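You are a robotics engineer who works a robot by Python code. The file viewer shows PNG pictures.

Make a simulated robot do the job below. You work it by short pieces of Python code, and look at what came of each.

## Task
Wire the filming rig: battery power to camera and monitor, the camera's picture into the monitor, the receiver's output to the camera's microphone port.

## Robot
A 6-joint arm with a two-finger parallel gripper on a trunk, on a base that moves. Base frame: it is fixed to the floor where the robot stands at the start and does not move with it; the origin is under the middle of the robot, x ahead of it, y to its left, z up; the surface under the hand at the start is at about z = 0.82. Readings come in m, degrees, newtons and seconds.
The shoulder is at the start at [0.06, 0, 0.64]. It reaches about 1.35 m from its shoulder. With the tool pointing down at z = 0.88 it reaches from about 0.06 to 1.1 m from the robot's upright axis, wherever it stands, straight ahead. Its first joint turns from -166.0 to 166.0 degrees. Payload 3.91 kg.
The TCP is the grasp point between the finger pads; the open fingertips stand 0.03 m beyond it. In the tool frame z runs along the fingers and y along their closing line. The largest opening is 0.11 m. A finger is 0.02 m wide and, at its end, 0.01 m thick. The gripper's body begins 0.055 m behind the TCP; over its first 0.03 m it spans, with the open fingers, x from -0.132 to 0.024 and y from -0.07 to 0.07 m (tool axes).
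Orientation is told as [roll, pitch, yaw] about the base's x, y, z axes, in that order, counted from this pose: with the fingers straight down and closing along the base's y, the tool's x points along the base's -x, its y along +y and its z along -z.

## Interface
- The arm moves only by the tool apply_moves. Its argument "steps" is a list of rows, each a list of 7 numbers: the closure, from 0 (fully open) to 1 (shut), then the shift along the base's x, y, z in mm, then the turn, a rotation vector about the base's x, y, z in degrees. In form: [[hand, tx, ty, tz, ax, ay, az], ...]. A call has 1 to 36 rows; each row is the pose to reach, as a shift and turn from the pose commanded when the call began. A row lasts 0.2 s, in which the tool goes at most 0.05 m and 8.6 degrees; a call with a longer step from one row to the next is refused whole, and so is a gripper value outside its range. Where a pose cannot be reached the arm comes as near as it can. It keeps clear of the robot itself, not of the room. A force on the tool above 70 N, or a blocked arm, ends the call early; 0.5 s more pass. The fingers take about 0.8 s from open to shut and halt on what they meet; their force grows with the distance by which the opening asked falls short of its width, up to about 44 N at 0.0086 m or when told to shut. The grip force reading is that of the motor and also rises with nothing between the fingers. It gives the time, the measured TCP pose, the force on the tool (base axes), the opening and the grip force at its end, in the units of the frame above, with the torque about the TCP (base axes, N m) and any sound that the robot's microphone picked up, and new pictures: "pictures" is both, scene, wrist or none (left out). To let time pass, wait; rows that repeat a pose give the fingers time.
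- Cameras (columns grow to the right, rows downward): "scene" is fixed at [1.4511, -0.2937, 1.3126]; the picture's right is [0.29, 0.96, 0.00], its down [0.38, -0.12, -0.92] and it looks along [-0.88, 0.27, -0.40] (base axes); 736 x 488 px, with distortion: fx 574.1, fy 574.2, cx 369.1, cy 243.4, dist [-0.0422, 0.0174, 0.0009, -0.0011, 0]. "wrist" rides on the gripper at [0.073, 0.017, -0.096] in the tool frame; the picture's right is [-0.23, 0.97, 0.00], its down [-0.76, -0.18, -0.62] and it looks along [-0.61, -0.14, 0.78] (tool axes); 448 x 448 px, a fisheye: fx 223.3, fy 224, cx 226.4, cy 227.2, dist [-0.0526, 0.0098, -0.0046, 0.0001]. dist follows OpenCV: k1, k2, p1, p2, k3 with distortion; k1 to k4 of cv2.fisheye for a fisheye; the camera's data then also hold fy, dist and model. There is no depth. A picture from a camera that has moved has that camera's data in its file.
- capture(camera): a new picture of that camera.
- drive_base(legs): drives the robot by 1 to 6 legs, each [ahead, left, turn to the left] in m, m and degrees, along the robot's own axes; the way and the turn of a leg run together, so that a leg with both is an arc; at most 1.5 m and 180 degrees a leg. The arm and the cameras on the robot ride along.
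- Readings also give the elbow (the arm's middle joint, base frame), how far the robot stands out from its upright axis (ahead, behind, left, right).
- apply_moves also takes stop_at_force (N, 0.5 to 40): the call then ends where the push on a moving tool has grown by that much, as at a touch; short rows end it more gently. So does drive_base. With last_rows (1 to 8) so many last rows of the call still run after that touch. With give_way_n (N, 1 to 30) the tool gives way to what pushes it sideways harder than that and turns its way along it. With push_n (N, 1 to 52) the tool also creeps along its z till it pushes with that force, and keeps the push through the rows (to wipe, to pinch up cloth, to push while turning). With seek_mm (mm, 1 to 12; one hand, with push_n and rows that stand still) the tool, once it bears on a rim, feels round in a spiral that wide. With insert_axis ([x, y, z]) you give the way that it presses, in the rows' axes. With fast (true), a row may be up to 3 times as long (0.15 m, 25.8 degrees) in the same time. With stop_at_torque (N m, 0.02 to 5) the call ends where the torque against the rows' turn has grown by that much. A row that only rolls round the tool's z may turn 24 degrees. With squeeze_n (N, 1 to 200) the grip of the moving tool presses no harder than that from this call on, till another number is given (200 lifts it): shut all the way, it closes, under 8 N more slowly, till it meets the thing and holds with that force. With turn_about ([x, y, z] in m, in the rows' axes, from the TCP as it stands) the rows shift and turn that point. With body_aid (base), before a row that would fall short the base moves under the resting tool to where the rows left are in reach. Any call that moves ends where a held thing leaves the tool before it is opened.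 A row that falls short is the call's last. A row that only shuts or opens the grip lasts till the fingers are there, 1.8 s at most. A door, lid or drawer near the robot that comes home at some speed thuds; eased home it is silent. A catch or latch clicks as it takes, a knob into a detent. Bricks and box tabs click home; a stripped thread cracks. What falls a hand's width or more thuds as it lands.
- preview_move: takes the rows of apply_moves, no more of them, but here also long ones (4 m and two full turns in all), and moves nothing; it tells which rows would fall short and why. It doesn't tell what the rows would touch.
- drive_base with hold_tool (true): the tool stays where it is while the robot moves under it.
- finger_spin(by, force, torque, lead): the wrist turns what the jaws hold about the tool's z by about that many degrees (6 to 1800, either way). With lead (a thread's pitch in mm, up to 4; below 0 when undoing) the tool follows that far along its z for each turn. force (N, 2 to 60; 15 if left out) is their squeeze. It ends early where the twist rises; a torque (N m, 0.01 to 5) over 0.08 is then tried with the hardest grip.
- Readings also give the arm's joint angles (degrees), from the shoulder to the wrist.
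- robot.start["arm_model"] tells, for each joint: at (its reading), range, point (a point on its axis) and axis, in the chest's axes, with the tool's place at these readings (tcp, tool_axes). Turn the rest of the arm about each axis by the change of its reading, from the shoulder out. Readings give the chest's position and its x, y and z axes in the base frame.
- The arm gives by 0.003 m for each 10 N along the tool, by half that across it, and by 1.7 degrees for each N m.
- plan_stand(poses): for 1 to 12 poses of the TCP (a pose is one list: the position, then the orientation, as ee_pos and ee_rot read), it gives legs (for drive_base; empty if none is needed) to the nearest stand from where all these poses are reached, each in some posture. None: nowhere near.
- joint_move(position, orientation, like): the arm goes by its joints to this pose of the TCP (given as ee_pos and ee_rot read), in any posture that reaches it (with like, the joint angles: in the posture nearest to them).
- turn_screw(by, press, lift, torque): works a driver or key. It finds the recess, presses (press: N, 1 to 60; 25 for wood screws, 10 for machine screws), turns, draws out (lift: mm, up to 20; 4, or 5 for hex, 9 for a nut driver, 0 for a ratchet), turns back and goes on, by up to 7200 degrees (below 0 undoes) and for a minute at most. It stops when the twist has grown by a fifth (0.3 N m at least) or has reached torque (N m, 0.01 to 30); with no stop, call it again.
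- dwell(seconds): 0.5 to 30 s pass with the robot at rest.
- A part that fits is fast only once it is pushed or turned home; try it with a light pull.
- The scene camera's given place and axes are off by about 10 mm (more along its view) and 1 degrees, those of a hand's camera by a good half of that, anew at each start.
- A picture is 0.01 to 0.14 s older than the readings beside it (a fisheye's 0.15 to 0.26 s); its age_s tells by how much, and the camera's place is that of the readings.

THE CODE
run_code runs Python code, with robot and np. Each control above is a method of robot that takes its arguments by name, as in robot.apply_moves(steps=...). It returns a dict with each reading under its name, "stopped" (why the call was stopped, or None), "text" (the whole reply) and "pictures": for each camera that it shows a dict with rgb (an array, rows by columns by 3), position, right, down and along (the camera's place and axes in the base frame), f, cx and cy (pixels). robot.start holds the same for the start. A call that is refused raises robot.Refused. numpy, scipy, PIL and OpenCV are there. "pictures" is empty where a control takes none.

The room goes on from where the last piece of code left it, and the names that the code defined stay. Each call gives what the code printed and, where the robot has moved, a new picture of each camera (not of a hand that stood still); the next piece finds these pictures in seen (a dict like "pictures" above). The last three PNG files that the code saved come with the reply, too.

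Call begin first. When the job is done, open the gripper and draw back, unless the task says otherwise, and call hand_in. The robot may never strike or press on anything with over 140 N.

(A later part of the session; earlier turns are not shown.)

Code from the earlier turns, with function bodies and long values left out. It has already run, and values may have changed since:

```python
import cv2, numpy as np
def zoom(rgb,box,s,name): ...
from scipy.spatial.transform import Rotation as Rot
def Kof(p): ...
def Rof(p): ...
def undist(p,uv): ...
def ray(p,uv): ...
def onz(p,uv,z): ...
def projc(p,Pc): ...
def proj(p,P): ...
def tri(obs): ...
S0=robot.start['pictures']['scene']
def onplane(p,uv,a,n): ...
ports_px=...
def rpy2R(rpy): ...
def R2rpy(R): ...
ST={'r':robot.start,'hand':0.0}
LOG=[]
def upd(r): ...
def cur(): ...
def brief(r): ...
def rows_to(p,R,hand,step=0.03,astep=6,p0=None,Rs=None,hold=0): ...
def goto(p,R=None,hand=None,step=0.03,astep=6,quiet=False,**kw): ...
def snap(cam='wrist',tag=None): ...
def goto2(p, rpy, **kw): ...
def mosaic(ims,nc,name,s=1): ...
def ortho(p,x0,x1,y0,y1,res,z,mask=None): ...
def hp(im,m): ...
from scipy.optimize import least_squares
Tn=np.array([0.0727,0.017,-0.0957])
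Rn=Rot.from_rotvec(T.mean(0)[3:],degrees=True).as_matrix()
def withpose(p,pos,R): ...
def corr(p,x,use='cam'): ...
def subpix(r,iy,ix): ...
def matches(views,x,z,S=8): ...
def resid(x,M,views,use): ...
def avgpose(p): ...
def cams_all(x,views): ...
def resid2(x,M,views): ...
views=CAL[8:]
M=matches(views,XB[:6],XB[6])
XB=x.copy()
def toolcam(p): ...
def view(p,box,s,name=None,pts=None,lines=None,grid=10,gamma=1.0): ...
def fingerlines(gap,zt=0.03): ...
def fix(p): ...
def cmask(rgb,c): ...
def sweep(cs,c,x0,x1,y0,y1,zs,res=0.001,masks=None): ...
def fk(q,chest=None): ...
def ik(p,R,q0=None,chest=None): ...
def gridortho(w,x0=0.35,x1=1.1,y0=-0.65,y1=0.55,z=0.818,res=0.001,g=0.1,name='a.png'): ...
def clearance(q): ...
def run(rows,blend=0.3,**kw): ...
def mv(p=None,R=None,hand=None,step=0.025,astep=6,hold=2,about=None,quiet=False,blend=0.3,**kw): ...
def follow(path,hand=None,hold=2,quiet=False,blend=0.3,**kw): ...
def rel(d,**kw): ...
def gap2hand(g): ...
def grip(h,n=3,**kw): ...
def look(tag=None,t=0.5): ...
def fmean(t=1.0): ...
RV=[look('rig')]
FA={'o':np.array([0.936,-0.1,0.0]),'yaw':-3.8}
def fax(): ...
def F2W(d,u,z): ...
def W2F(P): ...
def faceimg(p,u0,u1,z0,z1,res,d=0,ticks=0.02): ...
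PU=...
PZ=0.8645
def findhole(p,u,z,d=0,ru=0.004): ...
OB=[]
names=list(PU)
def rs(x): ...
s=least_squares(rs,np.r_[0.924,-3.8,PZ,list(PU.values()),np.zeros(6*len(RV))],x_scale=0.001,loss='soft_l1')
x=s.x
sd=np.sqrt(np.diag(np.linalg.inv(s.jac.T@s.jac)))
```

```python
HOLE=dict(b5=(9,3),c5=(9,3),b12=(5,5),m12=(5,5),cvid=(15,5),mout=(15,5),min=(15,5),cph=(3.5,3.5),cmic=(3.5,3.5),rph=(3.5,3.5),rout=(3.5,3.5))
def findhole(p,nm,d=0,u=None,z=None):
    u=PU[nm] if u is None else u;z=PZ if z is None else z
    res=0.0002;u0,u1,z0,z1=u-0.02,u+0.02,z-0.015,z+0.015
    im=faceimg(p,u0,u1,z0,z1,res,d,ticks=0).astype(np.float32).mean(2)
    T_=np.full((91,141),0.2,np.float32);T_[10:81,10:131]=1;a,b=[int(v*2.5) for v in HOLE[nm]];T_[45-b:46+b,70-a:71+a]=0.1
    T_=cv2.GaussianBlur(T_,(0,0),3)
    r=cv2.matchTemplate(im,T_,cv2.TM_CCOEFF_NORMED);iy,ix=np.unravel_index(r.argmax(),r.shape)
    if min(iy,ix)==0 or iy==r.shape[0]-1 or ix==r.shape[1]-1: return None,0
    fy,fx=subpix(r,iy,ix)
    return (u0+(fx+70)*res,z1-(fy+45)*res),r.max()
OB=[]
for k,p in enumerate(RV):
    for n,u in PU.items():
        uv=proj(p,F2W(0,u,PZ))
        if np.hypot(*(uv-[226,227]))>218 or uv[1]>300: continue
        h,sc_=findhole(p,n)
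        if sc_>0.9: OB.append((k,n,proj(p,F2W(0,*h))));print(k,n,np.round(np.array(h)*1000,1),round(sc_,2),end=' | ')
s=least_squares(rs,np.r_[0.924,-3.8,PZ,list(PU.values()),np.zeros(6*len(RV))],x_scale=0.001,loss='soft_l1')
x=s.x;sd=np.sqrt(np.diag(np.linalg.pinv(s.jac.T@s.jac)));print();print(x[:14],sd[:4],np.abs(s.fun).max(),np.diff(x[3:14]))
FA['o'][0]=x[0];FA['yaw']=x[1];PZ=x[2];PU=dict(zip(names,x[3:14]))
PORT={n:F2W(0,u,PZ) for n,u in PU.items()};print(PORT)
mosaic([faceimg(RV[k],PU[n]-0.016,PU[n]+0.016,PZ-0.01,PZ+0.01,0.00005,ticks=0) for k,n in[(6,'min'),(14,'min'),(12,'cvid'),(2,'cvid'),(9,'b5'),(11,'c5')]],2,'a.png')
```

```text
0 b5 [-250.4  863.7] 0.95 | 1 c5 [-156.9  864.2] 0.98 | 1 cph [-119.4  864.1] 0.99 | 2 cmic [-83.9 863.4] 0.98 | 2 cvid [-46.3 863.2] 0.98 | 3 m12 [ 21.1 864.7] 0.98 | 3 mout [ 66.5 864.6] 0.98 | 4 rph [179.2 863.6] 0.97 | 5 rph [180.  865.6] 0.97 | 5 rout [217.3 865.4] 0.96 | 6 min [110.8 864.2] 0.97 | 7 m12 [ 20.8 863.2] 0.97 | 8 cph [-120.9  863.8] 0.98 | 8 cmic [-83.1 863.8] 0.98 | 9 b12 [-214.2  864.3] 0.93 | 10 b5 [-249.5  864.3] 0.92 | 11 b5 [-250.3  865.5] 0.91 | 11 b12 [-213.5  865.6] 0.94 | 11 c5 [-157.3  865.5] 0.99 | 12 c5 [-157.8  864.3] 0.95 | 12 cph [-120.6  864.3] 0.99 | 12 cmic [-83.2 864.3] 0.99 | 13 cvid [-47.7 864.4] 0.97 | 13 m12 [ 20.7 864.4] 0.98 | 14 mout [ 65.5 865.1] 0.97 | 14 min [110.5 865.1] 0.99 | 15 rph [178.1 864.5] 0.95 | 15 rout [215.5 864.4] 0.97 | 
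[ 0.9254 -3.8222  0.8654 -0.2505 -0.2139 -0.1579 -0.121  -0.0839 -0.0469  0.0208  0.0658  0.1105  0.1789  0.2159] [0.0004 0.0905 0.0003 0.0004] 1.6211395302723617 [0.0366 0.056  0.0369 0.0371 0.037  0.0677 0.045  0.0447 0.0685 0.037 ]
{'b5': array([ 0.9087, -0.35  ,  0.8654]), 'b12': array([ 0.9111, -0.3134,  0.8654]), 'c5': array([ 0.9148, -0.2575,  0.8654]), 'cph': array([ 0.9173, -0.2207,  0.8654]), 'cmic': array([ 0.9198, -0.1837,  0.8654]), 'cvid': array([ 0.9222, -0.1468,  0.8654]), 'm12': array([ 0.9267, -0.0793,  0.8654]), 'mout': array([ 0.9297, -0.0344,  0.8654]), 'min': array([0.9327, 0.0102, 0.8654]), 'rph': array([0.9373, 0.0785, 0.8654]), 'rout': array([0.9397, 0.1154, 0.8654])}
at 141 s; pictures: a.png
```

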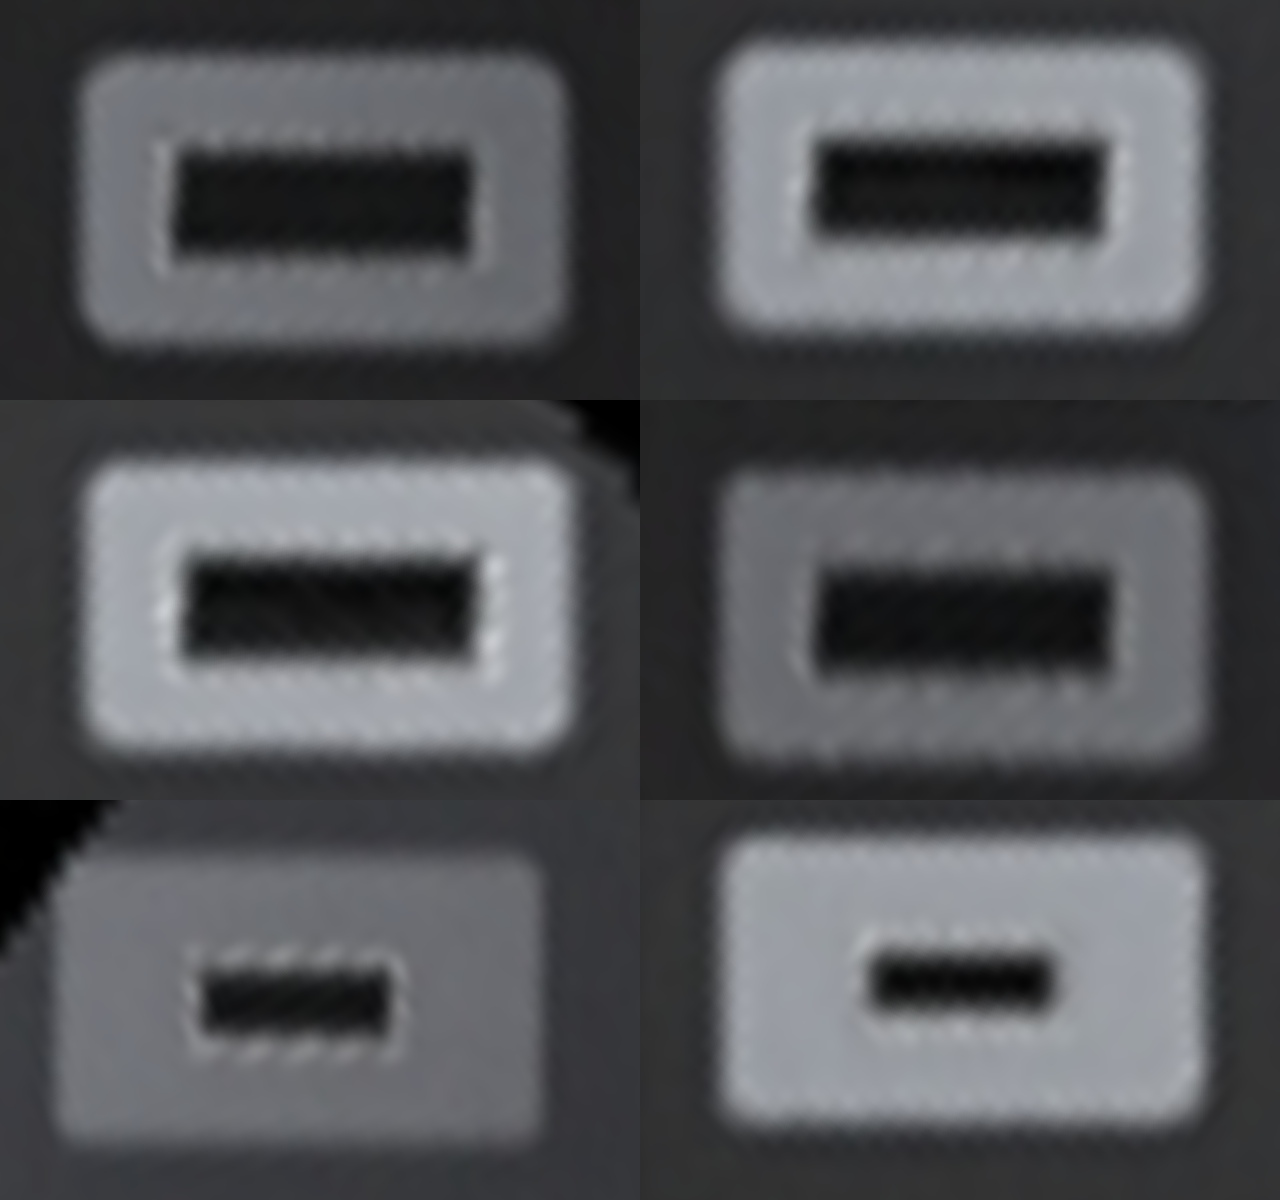

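```python
mv([1.03,0.06,0.95],[0,0,-90],quiet=True);mv([1.02,0.06,1.05],quiet=True);mv([0.70,0.06,1.05],[0,0,-30],hand=0,quiet=True)
WV=[]
for p,e in [([0.60,0.06,0.875],[0,10,0]),([0.56,0.11,0.875],[0,15,90]),([0.56,0.10,0.875],[0,0,90]),([0.565,0.05,0.875],[0,-20,30]),([0.55,0.02,0.88],[0,0,-90])]:
    if not WV: mv([0.60,0.06,0.98],e,quiet=True)
    mv(p,e);WV.append(look('white'))
S1=snap('scene')
def around(p,P,r=40,s=8,**kw):
    c=proj(p,P);c=np.clip(c,r,np.array(p['rgb'].shape[1::-1])-r).astype(int);return view(p,(c[0]-r,c[1]-r,c[0]+r,c[1]+r),s,**kw)
mosaic([around(p,[0.56,0.075,0.825],55,4) for p in WV],3,'a.png')
```

```text
t 150.3 pos [0.5976, 0.0605, 0.8768] rot [0.0, 10.4, 0.1] F [-0.5, 0.2, -0.9] gap 0.1096 0.0 q [-23.5, -4.7, 0.0, 115.9, 3.5, 78.5, 18.5]  
t 154.6 pos [0.5621, 0.1081, 0.8764] rot [0.2, 14.9, 89.9] F [0.3, 0.7, 0.0] gap 0.1096 0.1 q [-37.0, -6.4, 0.0, 118.1, -12.6, 77.1, -52.9]  
t 156.6 pos [0.5609, 0.0989, 0.8757] rot [0.1, 0.1, 89.7] F [0.2, 0.7, -0.7] gap 0.1096 0.0 q [-31.0, -9.8, 0.0, 120.5, -0.2, 69.4, -62.5]  
t 160.6 pos [0.5649, 0.0512, 0.8746] rot [0.1, -20.0, 29.8] F [-0.3, 0.1, 0.8] gap 0.1096 0.2 q [-23.7, -18.0, 0.0, 128.7, 4.6, 49.7, -12.3]  
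t 166.1 pos [0.5484, 0.0203, 0.8799] rot [0.0, -0.1, -90.1] F [-0.6, 0.4, -0.8] gap 0.1096 0.1 q [-22.3, -14.1, 0.0, 123.7, -0.1, 70.5, 108.6]
at 167 s; pictures: scene, wrist, a.png
```

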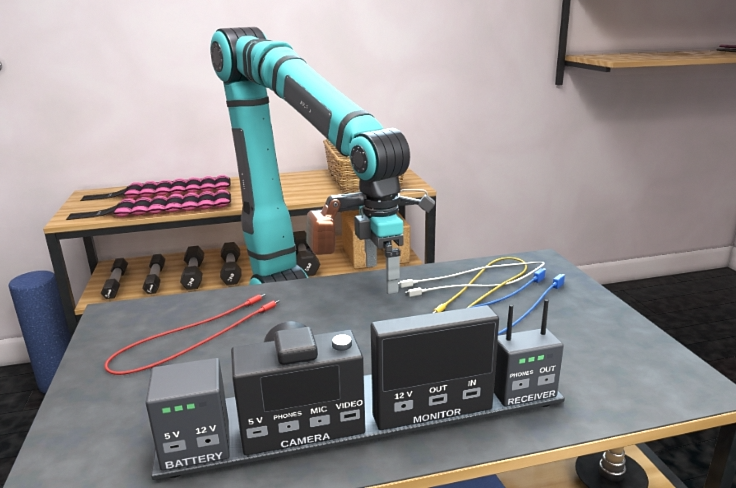

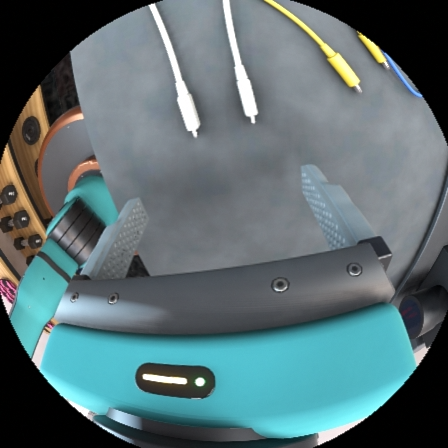

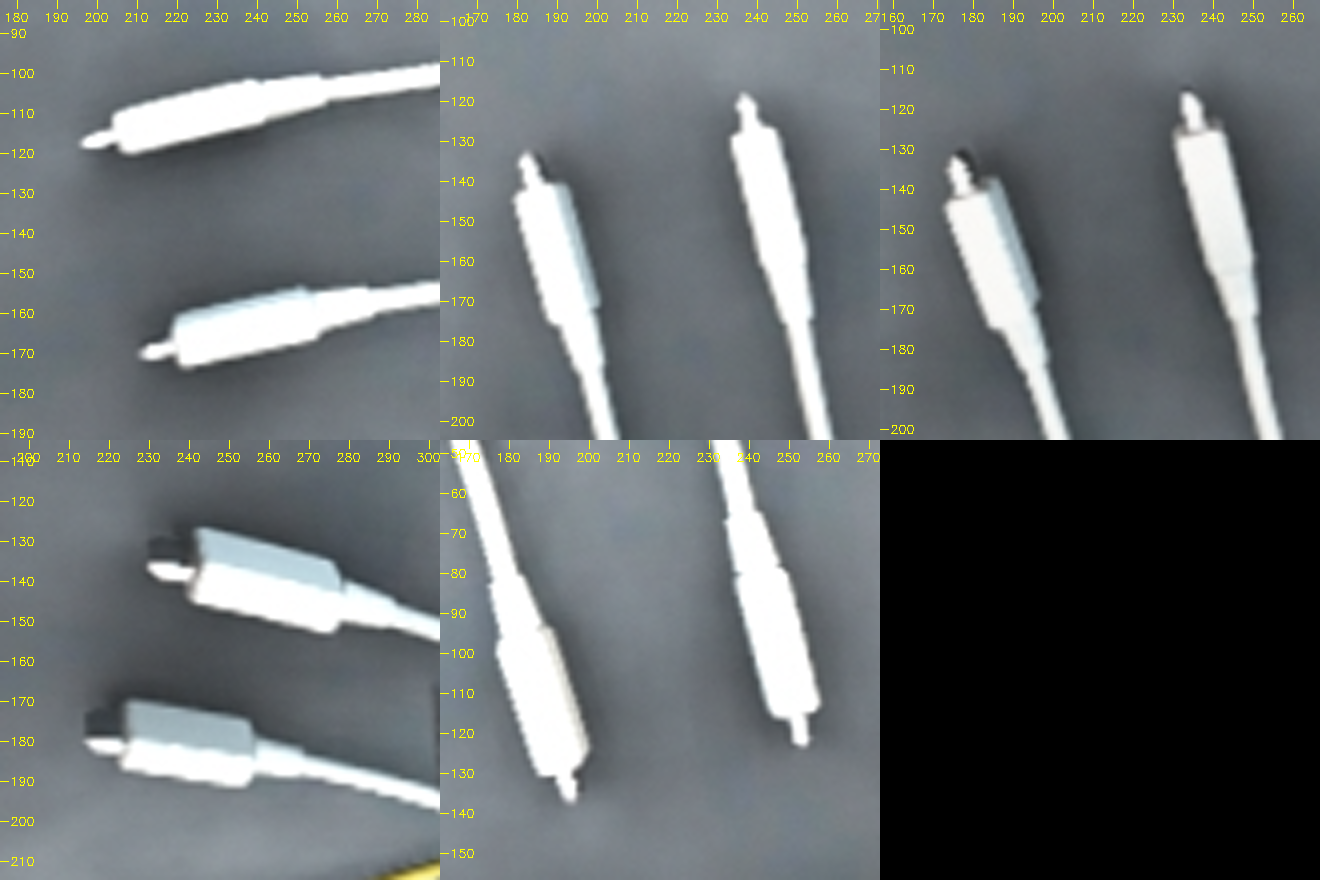

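```python
from scipy.spatial import ConvexHull
PL={'w':dict(L=0.024,W=0.012,H=0.0065,l=0.0067,w=0.0083,h=0.0025,rl=0.012,r0=0.003,r1=0.0025,rc=0.0018,box=True),
    'b':dict(L=0.028,W=0.021,H=0.011,l=0.009,w=0.0139,h=0.0045,rl=0.012,r0=0.0035,r1=0.003,rc=0.002,box=True),
    'y':dict(L=0.026,W=0.011,H=0.011,l=0.0095,w=0.0055,h=0.0055,rl=0.012,r0=0.0035,r1=0.0026,rc=0.0018,box=False),
    'r':dict(L=0.024,W=0.010,H=0.010,l=0.014,w=0.0035,h=0.0035,rl=0.012,r0=0.003,r1=0.0025,rc=0.0018,box=False)}
def ring(x,r,n=16): a=np.arange(n)*2*np.pi/n;return np.c_[np.full(n,x),r*np.cos(a),r*np.sin(a)]
def rect(x,w,h): return np.array([[x,w/2,h/2],[x,-w/2,h/2],[x,-w/2,-h/2],[x,w/2,-h/2]])
def parts(m):
    if m['box']: body=np.r_[rect(0,m['W'],m['H']),rect(-m['L'],m['W'],m['H'])];pin=np.r_[rect(0,m['w'],m['h']),rect(m['l'],m['w'],m['h'])]
    else: body=np.r_[ring(0,m['W']/2),ring(-m['L'],m['W']/2)];pin=np.r_[ring(0,m['w']/2),ring(m['l'],m['w']/2)]
    return [body,np.r_[ring(-m['L'],m['r0']),ring(-m['L']-m['rl'],m['r1'])],pin]
def poseR(v): return Rot.from_euler('xyz',v[3:6],degrees=True).as_matrix()   # roll,pitch,yaw of plug; x = pin direction
def hulls(p,v,m):
    R=poseR(v);o=[]
    for pts in parts(m):
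        uv=proj(p,v[:3]+pts@R.T);o.append(uv[ConvexHull(uv).vertices])
    return o
def sdist(H,Q):
    E=np.roll(H,-1,0)-H;N=np.c_[E[:,1],-E[:,0]];N/=np.linalg.norm(N,axis=1,keepdims=True)+1e-12
    return (Q@N.T-(H*N).sum(1)).max(1)
def pmask(p,c):
    f=p['rgb'].astype(np.float32);r,g,b=f[...,0],f[...,1],f[...,2]
    if c=='w': return f.mean(2)
    if c=='y': return np.minimum(r,g)-b
    if c=='b': return b-r
    if c=='r': return r-np.maximum(g,b)
def fitplug(views,c,v0,free=(0,1,2,3,4,5),dims=(),prior=None,iters=3,band=3,excl=None):
    m=dict(PL[c]);v=np.array(v0,float);free=list(free)
    for it in range(iters):
        D=[]
        for k,p in enumerate(views):
            Hs=hulls(p,v,m);lo=np.floor(np.vstack(Hs).min(0)-8).astype(int);hi=np.ceil(np.vstack(Hs).max(0)+8).astype(int)
            lo=np.maximum(lo,0);hi=np.minimum(hi,np.array(p['rgb'].shape[1::-1])-1)
            U,V=np.meshgrid(np.arange(lo[0],hi[0]),np.arange(lo[1],hi[1]));Q=np.c_[U.ravel(),V.ravel()]
            s0,s1,s2=[sdist(H,Q) for H in Hs];sd=np.minimum(s0,s1)
            rear=proj(p,v[:3]+poseR(v)@[-m['L']-m['rl'],0,0]);fr=proj(p,v[:3]);ax=(fr-rear)/np.linalg.norm(fr-rear)
            ok=(np.abs(sd)<band+(2 if it==0 else 0))&((Q-rear)@ax>4)&((s2>1.0)|(s0<-1)|(c!='w'))
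            if excl is not None: ok&=~excl(k,p,Q)
            val=pmask(p,c)[Q[:,1],Q[:,0]];bg=np.median(val[sd>3]);fg=np.percentile(val[s0<-1.0],12) if (s0<-1).sum()>5 else np.percentile(val,95)
            if c=='w': fg=max(fg,bg+45)
            D.append((p,Q[ok],np.clip((val[ok]-bg)/(fg-bg),0,1)))
        nv=len(views)
        def unpack(x):
            vv=v.copy();vv[free]=x[:len(free)];mm=dict(m)
            for i,d in enumerate(dims): mm[d]=x[len(free)+i]
            if not mm['box']: mm['H']=mm['W']
            return vv,mm,x[len(free)+len(dims):].reshape(-1,2)
        def f(x):
            vv,mm,off=unpack(x);o=[]
            for (p,Q,val),e in zip(D,off):
                Hs=hulls(p,vv,mm);Qe=Q-e;sd=np.minimum(sdist(Hs[0],Qe),sdist(Hs[1],Qe))
                o.append((1/(1+np.exp(np.clip(sd/0.4,-30,30)))-val)/0.3)
            o.append(off.ravel()/(0.25 if nv>1 else 1e-3))
            if prior is not None: o.append(prior(vv,mm))
            return np.concatenate(o)
        x0=np.r_[v[free],[m[d] for d in dims],np.zeros(2*nv)];sc=np.r_[[0.001 if i<3 else 2 for i in free],[0.001]*len(dims),np.ones(2*nv)]
        s=least_squares(lambda z:f(x0+z*sc),np.zeros(len(x0)),loss='soft_l1',diff_step=None,max_nfev=40);v,m,off=unpack(x0+s.x*sc)
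    return v,m,float(np.sqrt(np.mean(s.fun**2))),off
def showplug(views,c,v,m=None,r=32,s=6,offs=None,name='a.png',nc=3):
    m=m or PL[c];ims=[]
    for k,p in enumerate(views):
        e=0 if offs is None else offs[k]
        ims.append(around(p,v[:3]+poseR(v)@[-0.012,0,0],r,s,lines=[np.vstack([H,H[:1]])+e for H in hulls(p,v,m)]))
    mosaic(ims,min(nc,len(ims)),name)
print(onz(WV[2],[(236.5,127),(180,142)],0.83))
WP=[]
for x0,nm in((0.539,'a.png'),(0.579,'b.png')):
    v,m,e,off=fitplug(WV,'w',[x0,0.0655,0.826,90,0,-90],dims=('L','W','H','r0','r1'));print(v,{k:round(float(a),4) for k,a in m.items()},e,off.ravel());WP.append(v)
    showplug(WV,'w',v,m,offs=off,name=nm)
```

```text
[[0.5404 0.0623 0.83  ]
 [0.5791 0.0636 0.83  ]]
[  0.5399   0.0618   0.8273  89.4427   0.2046 -88.2208] {'L': 0.0239, 'W': 0.0104, 'H': 0.0078, 'l': 0.0067, 'w': 0.0083, 'h': 0.0025, 'rl': 0.012, 'r0': 0.0036, 'r1': 0.0027, 'rc': 0.0018, 'box': 1.0} 0.3589713030846897 [-0.1107 -0.0593 -1.2289 -0.2193 -0.5541  0.458   0.1588 -0.2838 -0.8435  0.0311]
[  0.5797   0.0632   0.8275  87.6707   0.1725 -87.7282] {'L': 0.0241, 'W': 0.0113, 'H': 0.0072, 'l': 0.0067, 'w': 0.0083, 'h': 0.0025, 'rl': 0.012, 'r0': 0.0037, 'r1': 0.0029, 'rc': 0.0018, 'box': 1.0} 0.3955881558068578 [ 0.061  -0.2689 -1.1939  0.2182 -0.709  -0.0687  0.0735 -0.0464 -0.7099  0.2161]
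at 167 s; pictures: a.png, b.png
```

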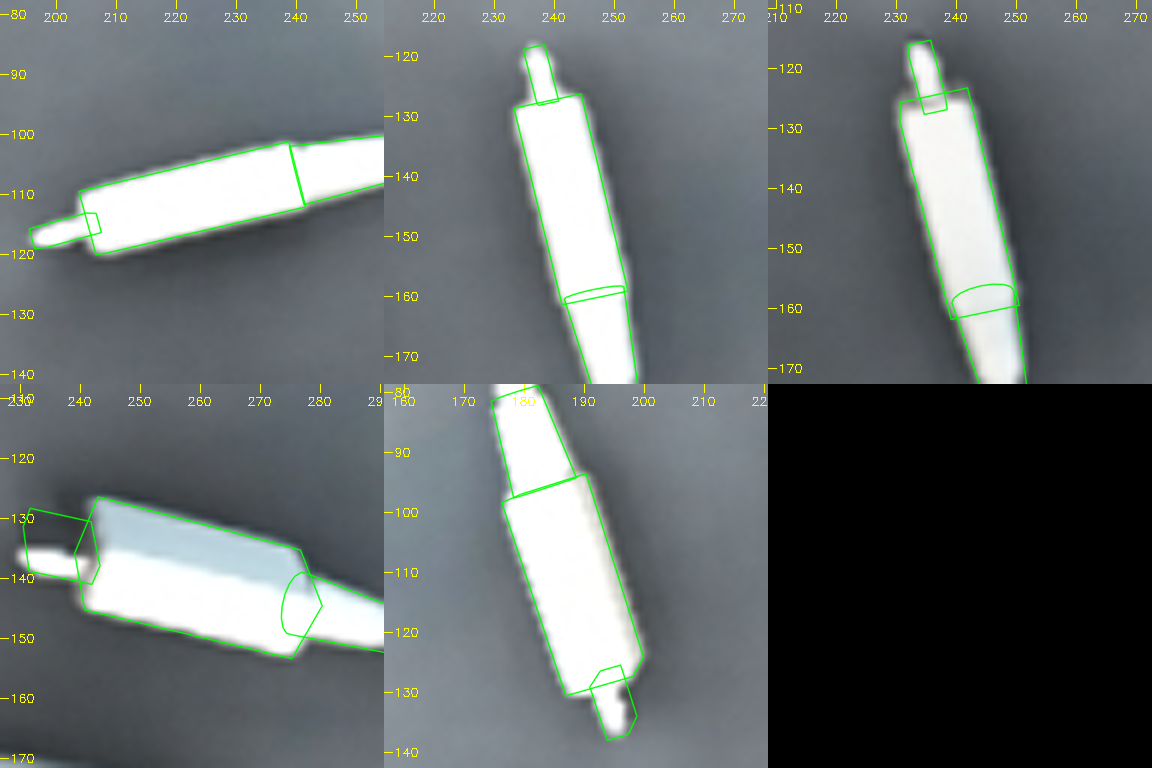

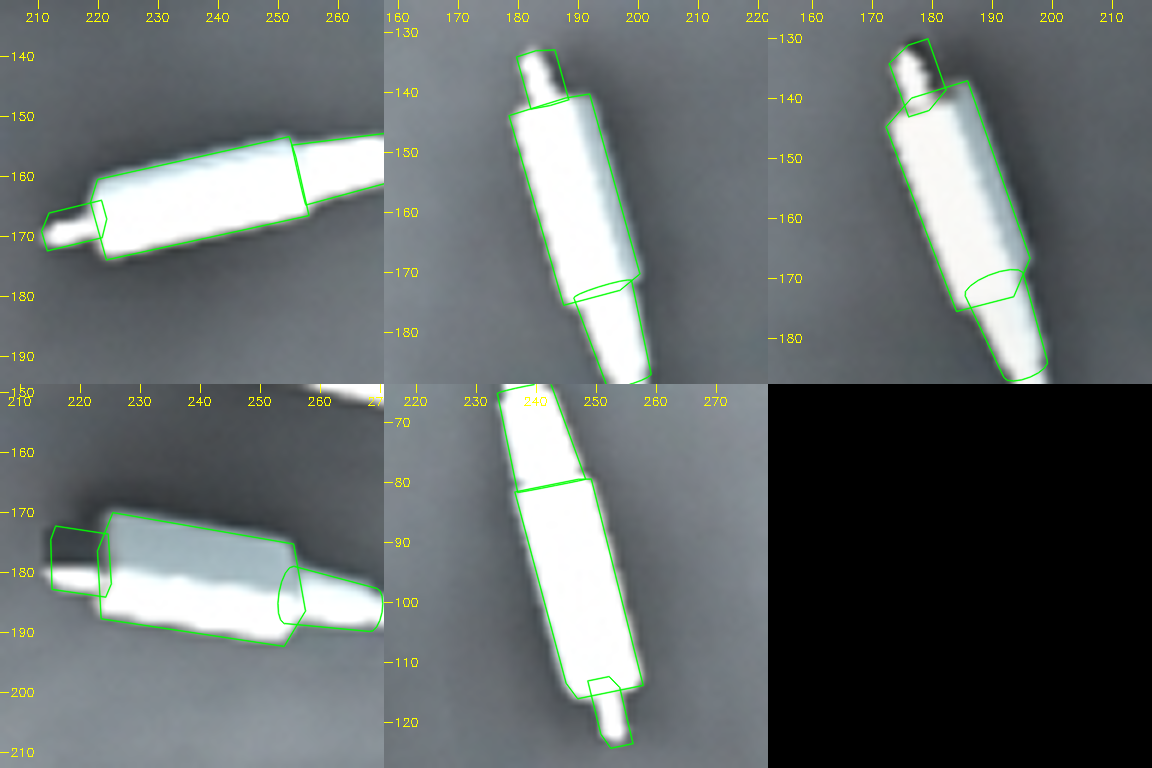

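```python
YV=[];BV=[]
mv([0.58,0.05,0.90],[0,0,0],quiet=True)
for p,e in [([0.68,0.09,0.88],[0,10,10]),([0.65,0.13,0.88],[0,10,100]),([0.66,0.08,0.88],[0,-15,50])]:
    mv(p,e,quiet=True);YV.append(look('yellow'))
mv([0.63,0.25,0.90],[0,0,0],quiet=True)
for p,e in [([0.66,0.33,0.885],[0,10,10]),([0.62,0.30,0.885],[0,10,-70]),([0.62,0.33,0.885],[0,-20,-70]),([0.63,0.33,0.885],[0,-20,30]),([0.60,0.37,0.885],[0,0,100])]:
    mv(p,e,quiet=True);BV.append(look('blue'))
mv([0.60,0.0,0.92],[0,0,60],quiet=True);XV=[look('x')]
for p,e in [([0.62,-0.05,0.90],[0,15,0]),([0.60,-0.08,0.90],[0,-15,-60]),([0.60,-0.05,0.90],[0,10,-150])]:
    mv(p,e,quiet=True);XV.append(look('x'))
mv([0.60,-0.0,0.92],[0,0,0])
mosaic([around(p,[0.62,0.34,0.83],55,4) for p in BV],3,'a.png')
mosaic([around(p,[0.67,0.11,0.825],55,4) for p in YV],3,'b.png')
```

```text
t 222.8 pos [0.5985, 0.0016, 0.9212] rot [-0.1, 0.2, 0.2] F [0.0, 0.3, 0.7] gap 0.1096 0.1 q [-18.1, -10.7, 0.0, 116.4, -0.1, 74.3, 14.1]
at 223 s; pictures: scene, wrist, a.png, b.png
```

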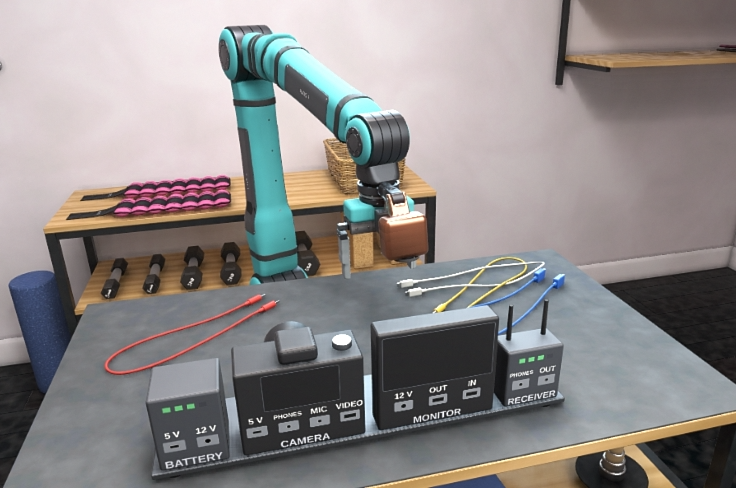

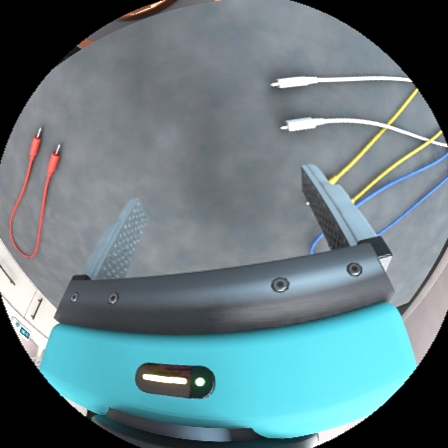

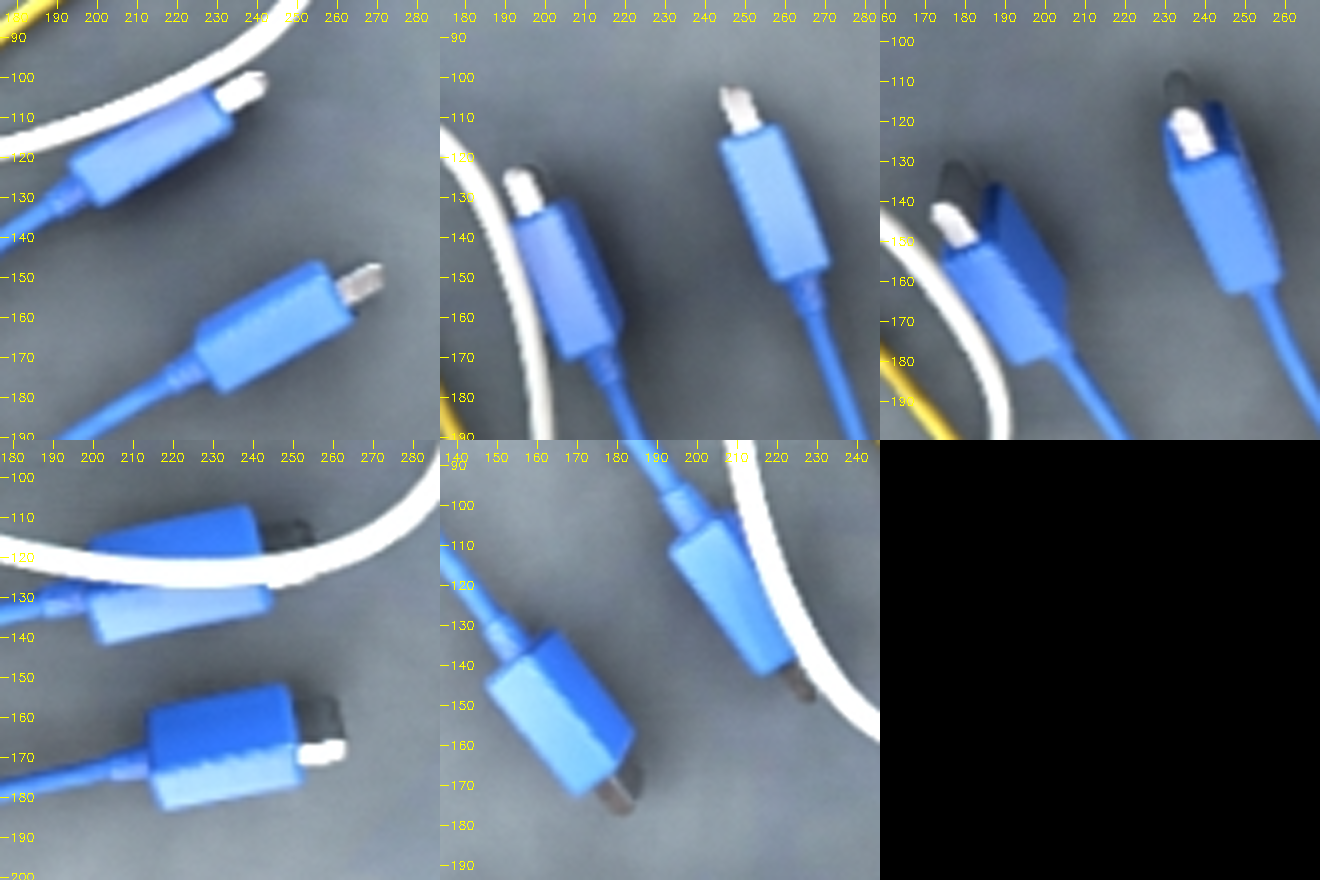

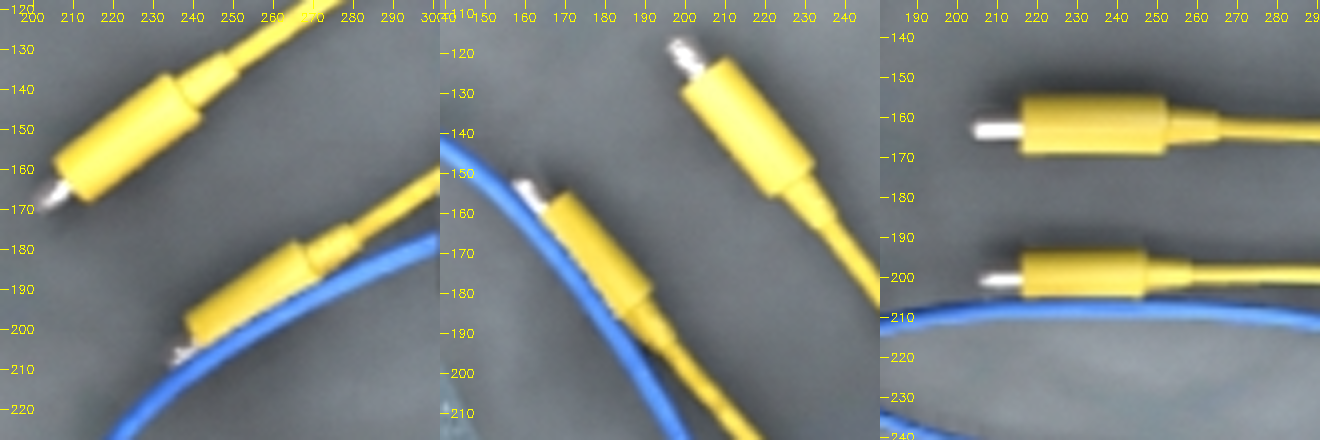

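```python
v2=[p for p in LOG if p['tag'] in('white','yellow','blue','x') and p['cam']=='wrist']
M2=matches(v2,XB[:6],0.8205);print(len(M2),sum(len(m[2]) for m in M2))
x=np.r_[XB[:9],np.zeros(6*len(v2))]
s=least_squares(resid2,x,args=(M2,v2),x_scale=0.001);x=s.x
def rep(s):
    x=s.x;sd=np.sqrt(np.diag(np.linalg.pinv(s.jac.T@s.jac)));print(x[:3]*1000,np.degrees(x[3:6]),x[6:9],'sd',sd[:3]*1000,np.degrees(sd[3:6]),sd[6],'t',Tn+Rn@x[:3])
rep(s)
# joint: old views (own table z) + new views + touch + closed-finger seam
def rj(y):
    n1=6*len(views)
    x1=np.r_[y[:6],y[9],y[7:9],y[10:10+n1]];x2=np.r_[y[:9],y[10+n1:]]
    t=Tn+Rn@y[:3];R=Rn@Rot.from_rotvec(y[3:6]).as_matrix();tc=withpose(v2[0],t,R)
    fc=proj(tc,np.array([[0.01,0,0.03]]))-[214.3,179.6]
    return np.r_[resid2(x1,M,views),resid2(x2,M2,v2),(y[6]+y[7]*0.06-y[8]*0.06-0.8192)/0.0003,fc/0.7]
s=least_squares(rj,np.r_[x[:9],0.8185,XB[9:],x[9:]],x_scale=0.001);rep(s);print(s.x[9],s.fun[-3:]);XJ=s.x
print(XJ[10+6*len(views):].reshape(-1,6).std(0)*[1000,1000,1000,57.3,57.3,57.3])
```

```text
64 1086
[6.0174 2.5371 0.636 ] [-0.0363 -0.0141 -1.017 ] [ 0.8192 -0.0008 -0.0002] sd [0.2458 0.6249 0.803 ] [0.0753 0.1007 0.1253] 0.0009085313068314498 t [ 0.069   0.0223 -0.0968]
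[5.9236 2.3836 0.6637] [-0.0444 -0.0158 -1.0258] [ 0.8192 -0.0006 -0.0008] sd [0.1663 0.3012 0.4399] [0.0524 0.0591 0.0721] 0.00027956131699488374 t [ 0.0691  0.0223 -0.0967]
0.8179077464884705 [-0.1209 -0.1049 -0.6689]
[0.2821 0.3158 0.2211 0.0365 0.0321 0.0351]
at 223 s; pictures: none, as the robot has not moved
```

```python
HE={'t':Tn+Rn@XJ[:3],'R':Rn@Rot.from_rotvec(XJ[3:6]).as_matrix()};ZT=0.8192
def refix(q):
    Pt,Rt=q['tcp'];return withpose(q,Pt+Rt@HE['t'],Rt@HE['R'])
RV=[refix(p) for p in RV];WV=[refix(p) for p in WV];YV=[refix(p) for p in YV];BV=[refix(p) for p in BV];XV=[refix(p) for p in XV]
s=least_squares(rs,np.r_[0.924,-3.8,PZ,list(PU.values()),np.zeros(6*len(RV))],x_scale=0.001,loss='soft_l1');x=s.x;print(x[:14])
FA['o'][0]=x[0];FA['yaw']=x[1];PZ=x[2];PU=dict(zip(names,x[3:14]));PORT={n:F2W(0,u,PZ) for n,u in PU.items()}
print(onz(BV[1],[(251,115),(200,134)],0.84),onz(YV[0],[(209,163),(241,200)],0.826))
def fp(vs,c,v0,**kw):
    v,m,e,off=fitplug(vs,c,v0,**kw);print(c,v,{k:round(float(a)*1000,1) for k,a in m.items()},round(e,2));return v,m,off
a=onz(BV[1],(251,115),0.84);vb,mb,off=fp(BV,'b',[a[0],a[1],0.83,90,0,122],dims=('L','W','H','r0','r1'));showplug(BV,'b',vb,mb,offs=off,name='a.png')
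a=onz(YV[0],(209,163),0.826);vy,my,off=fp(YV,'y',[a[0],a[1],0.825,0,0,-52],free=(0,1,2,4,5),dims=('L','W','r0','r1'));showplug(YV,'y',vy,my,offs=off,name='b.png')
WP=[fp(WV,'w',v,dims=('L','W','H'))[0] for v in WP]
```

```text
[ 0.9253 -3.8322  0.8649 -0.2505 -0.2139 -0.1578 -0.1209 -0.0838 -0.0469  0.0208  0.0657  0.1104  0.1789  0.2159]
[[0.6323 0.3587 0.84  ]
 [0.6002 0.3404 0.84  ]] [[0.6608 0.0817 0.826 ]
 [0.6905 0.1046 0.826 ]]
b [  0.6321   0.3596   0.8288  88.632    0.2589 119.6228] {'L': 28.5, 'W': 18.5, 'H': 12.3, 'l': 9.0, 'w': 13.9, 'h': 4.5, 'rl': 12.0, 'r0': 4.4, 'r1': 2.5, 'rc': 2.0, 'box': 1000.0} 0.41
y [  0.6607   0.0819   0.8243   0.       0.2124 -53.9734] {'L': 26.1, 'W': 11.6, 'H': 11.6, 'l': 9.5, 'w': 5.5, 'h': 5.5, 'rl': 12.0, 'r0': 4.1, 'r1': 2.7, 'rc': 1.8, 'box': 0.0} 0.31
w [  0.5401   0.0621   0.8295  88.0278   0.3513 -88.2923] {'L': 23.9, 'W': 10.7, 'H': 7.6, 'l': 6.7, 'w': 8.3, 'h': 2.5, 'rl': 12.0, 'r0': 3.0, 'r1': 2.5, 'rc': 1.8, 'box': 1000.0} 0.44
w [  0.5792   0.0634   0.8297  87.1012   1.6986 -87.4621] {'L': 24.0, 'W': 11.2, 'H': 6.9, 'l': 6.7, 'w': 8.3, 'h': 2.5, 'rl': 12.0, 'r0': 3.0, 'r1': 2.5, 'rc': 1.8, 'box': 1000.0} 0.54
at 223 s; pictures: a.png, b.png
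```

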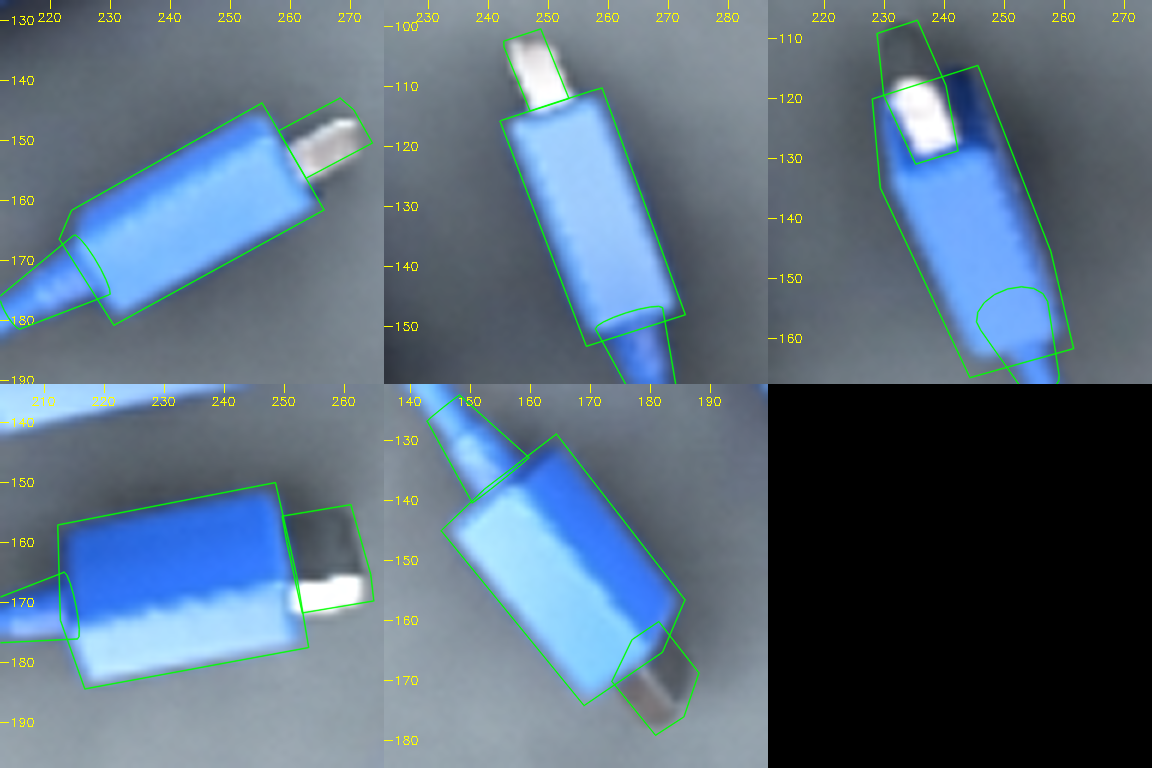

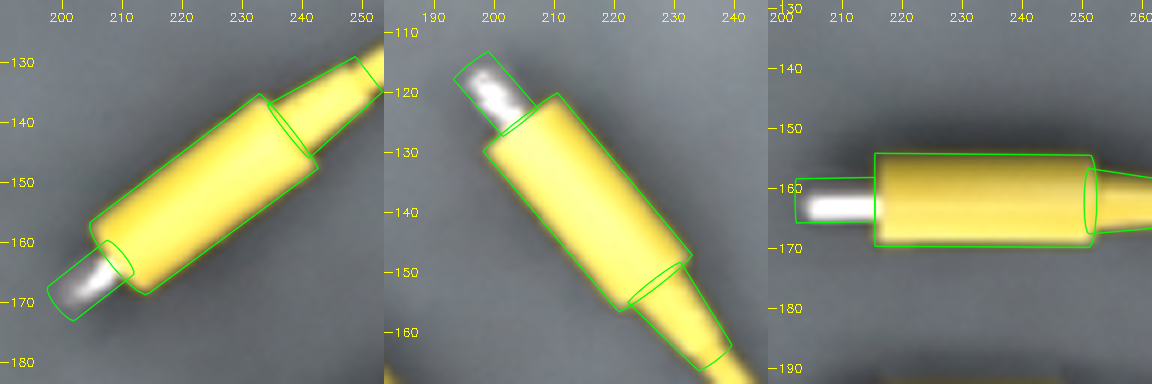

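```python
S0a=dict(S0);S0a['rgb']=np.mean([S0['rgb'],S1['rgb']],0).astype(np.uint8)
a=onz(S0,(155,472),0.832)
pts3=[];pts2=[]
for n,uv in ports_px.items():
    f=W2F(onplane(S0,uv,FA['o'],fax()[0]));h,sc_=findhole(S0a,n,u=f[1],z=f[2]);pts3.append(PORT[n]);pts2.append(proj(S0,F2W(0,*h)))
extra=[([0.5401,0.0621+0.012,0.8252],(406.5,283.2)),([0.5792,0.0634+0.012,0.8252],(415,292.2)),(vb[:3]+poseR(vb)@[-0.014,0,0],(558.6,281.3)),(vy[:3]+poseR(vy)@[-0.013,0,0],(440.2,307.8))]
def rsc(x):
    q=withpose(S0,S0['position']+x[:3],Rot.from_rotvec(x[3:]).as_matrix()@Rof(S0))
    return np.r_[((proj(q,np.array(pts3))-pts2)/0.2).ravel(),((proj(q,np.array([e[0] for e in extra]))-[e[1] for e in extra])/0.6).ravel(),x[:3]/0.012]
s=least_squares(rsc,np.zeros(6),x_scale=0.001);print(s.x[:3],np.degrees(s.x[3:]),np.round(s.fun,1))
SC=(S0['position']+s.x[:3],Rot.from_rotvec(s.x[3:]).as_matrix()@Rof(S0))
def scene(): return withpose(snap('scene'),*SC)
S=withpose(S0a,*SC)
n_,u_=fax()
for nm,uv in dict(batTL=(146.5,402),batTR=(219,390.5),camTL=(233.5,377.5),camTR=(362.5,356.5),humpL=(278.5,353),humpR=(316.5,347),monTL=(377.5,336),monTR=(498.3,317.5),recTL=(508.5,353.5),recTR=(563,345),plateL=(152,475),plateR=(564.5,399.5)).items(): print(nm,W2F(onplane(S,uv,FA['o'],n_)))
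print('ant',[W2F(onplane(S,uv,F2W(-0.022,0,0),n_)) for uv in[(511,305),(546,299.5),(508.5,340),(543.3,334)]])
print('edge',W2F(onz(S,[(345,487),(736,412),(88,304),(551,249),(5,487)],ZT)))
```

```text
[0.0136 0.0098 0.0077] [-1.0102  1.263  -0.7213] [ 1.3 -0.4 -0.4 -0.  -0.4 -0.  -0.7  0.2 -0.5  0.3 -0.1 -0.1  0.4 -0.1  0.7 -0.2 -0.3  0.1  0.2  0.1  0.3  0.  -0.2 -0.1 -0.6 -0.6  0.5 -1.  -1.6
  1.9  1.1  0.8  0.6]
batTL [-0.     -0.2698  0.9302]
batTR [-0.     -0.1927  0.9302]
camTL [-0.     -0.1752  0.9443]
camTR [-0.     -0.0286  0.9452]
humpL [-0.     -0.1236  0.967 ]
humpR [-0.     -0.081   0.9674]
monTL [-0.     -0.0102  0.9696]
monTR [0.     0.1405 0.9695]
recTL [-0.      0.1583  0.9151]
recTR [-0.      0.2349  0.9137]
plateL [-0.     -0.2809  0.8291]
plateR [-0.      0.2482  0.8252]
ant [array([-0.022 ,  0.1682,  0.9708]), array([-0.022 ,  0.217 ,  0.9711]), array([-0.022 ,  0.1688,  0.9197]), array([-0.022 ,  0.2185,  0.92  ])]
edge [[ 0.0649 -0.0677  0.8192]
 [ 0.0797  0.4554  0.8192]
 [-0.4927 -0.4445  0.8192]
 [-0.4764  0.5051  0.8192]
 [-0.0349 -0.4494  0.8192]]
at 223 s; pictures: none, as the robot has not moved
```

```python
PL['w'].update(L=0.024,W=0.012,H=0.007,r0=0.0035,r1=0.0027);PL['y'].update(L=0.026,W=0.0114,H=0.0114,r0=0.004,r1=0.0027);PL['b'].update(L=0.028,W=0.019,H=0.0118,r0=0.004,r1=0.0026)
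def line(pts,R=None,step=0.002,**kw):
    p0,Rs=ST['cmd'];R=Rs if R is None else R;path=[]
    for p in pts:
        p=np.array(p,float);n=max(1,int(np.ceil(np.linalg.norm(p-p0)/step)));path+=[(p0+(p-p0)*i/n,R) for i in range(1,n+1)];p0=p
    return follow(path,**kw)
mv([0.5595,0.075,0.90],[0,0,92],hand=gap2hand(0.001),quiet=True)
mv([0.5595,0.075,0.868],hold=3);w=look()
r=mv([0.5595,0.075,ZT+0.03+0.0065],step=0.004,blend=0)
w1=look()
line([[0.555,0.075,ZT+0.0365],[0.546,0.075,ZT+0.0415]],step=0.0015,blend=0)
w2=look()
line([[0.555,0.075,ZT+0.06]],step=0.01)
w3=look()
mosaic([view(p,(160,110,290,240),4) for p in(w1,w2,w3)],3,'a.png')
```

```text
t 227.8 pos [0.5599, 0.0747, 0.8699] rot [-0.2, 0.2, 91.9] F [0.4, 0.1, 0.4] gap 0.0002 33.5 q [-28.3, -10.8, 0.0, 121.9, -0.3, 68.6, -67.4]  
t 229.6 pos [0.5596, 0.075, 0.8543] rot [-0.2, 0.2, 91.9] F [0.5, -0.3, 0.4] gap 0.0002 33.1 q [-28.4, -10.3, 0.0, 123.2, -0.3, 66.9, -67.2]  
t 232.6 pos [0.5463, 0.0764, 0.8598] rot [-0.2, 0.2, 91.9] F [-0.7, 0.1, -0.1] gap 0.0002 33.1 q [-29.0, -11.7, 0.0, 123.8, -0.3, 67.6, -66.6]  
t 234.3 pos [0.5568, 0.0746, 0.877] rot [-0.2, 0.2, 91.9] F [-0.8, 0.4, -0.1] gap 0.0002 32.5 q [-28.6, -11.4, 0.0, 121.6, -0.3, 69.6, -67.1]
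at 235 s; pictures: scene, wrist, a.png
```

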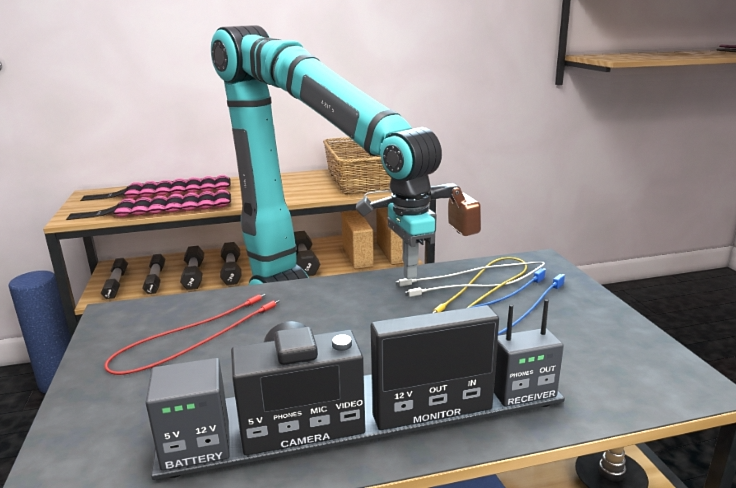

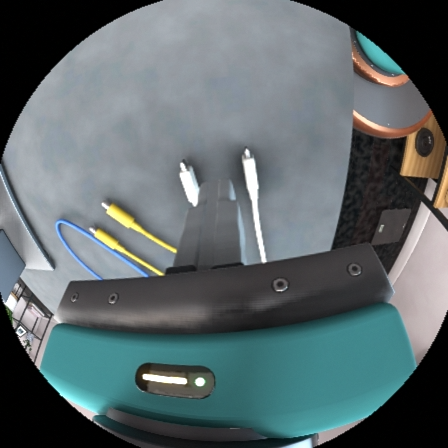

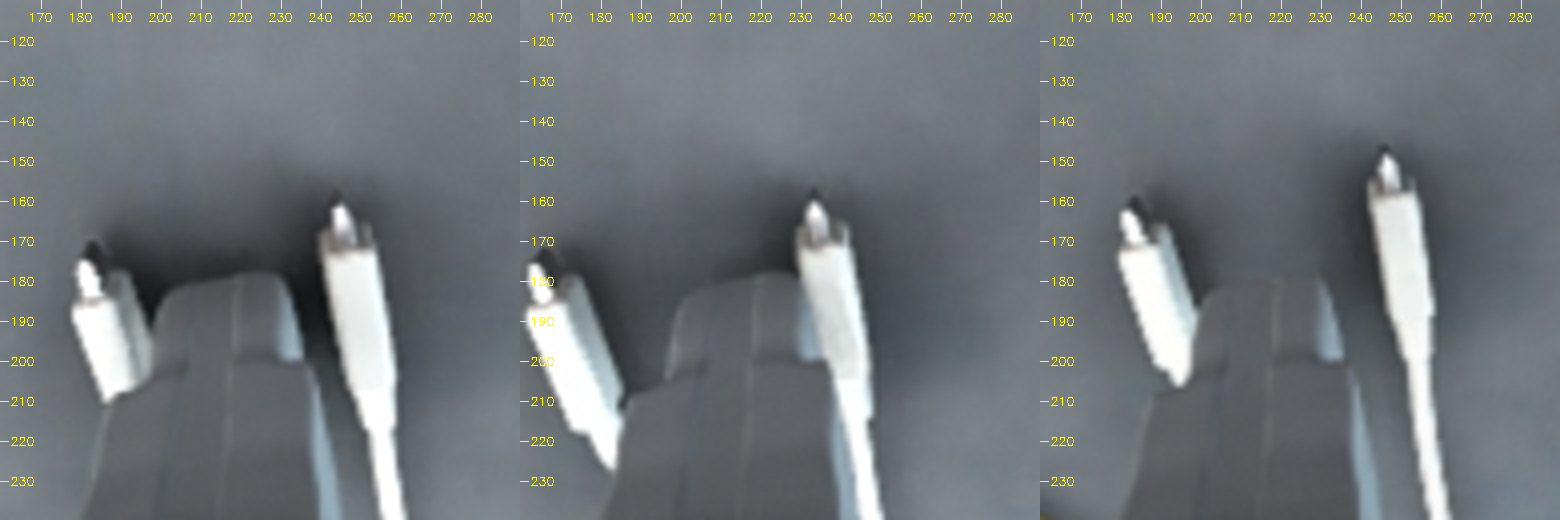

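```python
mv([0.56,0.09,0.885],[0,0,92],hand=0,quiet=True);V=[look()]
for p,e in [([0.50,0.075,0.875],[0,20,0]),([0.55,0.075,0.875],[0,-25,0]),([0.57,0.075,0.862],[0,-35,0])]:
    mv(p,e,quiet=True);V.append(look())
V=[V[0]]+V[2:]+[V[1]]
v,m,off=fp(V[:3],'w',[0.533,0.062,0.827,90,0,-90]);showplug(V,'w',v,m,name='a.png',nc=2,r=40,s=7)
v,m,off=fp(V[:3],'w',WP[1]);showplug(V,'w',v,m,name='b.png',nc=2,r=40,s=7)
```

```text
w [  0.5326   0.0627   0.8274  96.6092   0.4349 -89.4366] {'L': 24.0, 'W': 12.0, 'H': 7.0, 'l': 6.7, 'w': 8.3, 'h': 2.5, 'rl': 12.0, 'r0': 3.5, 'r1': 2.7, 'rc': 1.8, 'box': 1000.0} 0.42
w [  0.5806   0.064    0.8264  88.829   -0.1784 -87.178 ] {'L': 24.0, 'W': 12.0, 'H': 7.0, 'l': 6.7, 'w': 8.3, 'h': 2.5, 'rl': 12.0, 'r0': 3.5, 'r1': 2.7, 'rc': 1.8, 'box': 1000.0} 0.47
at 245 s; pictures: scene, wrist, a.png, b.png
```

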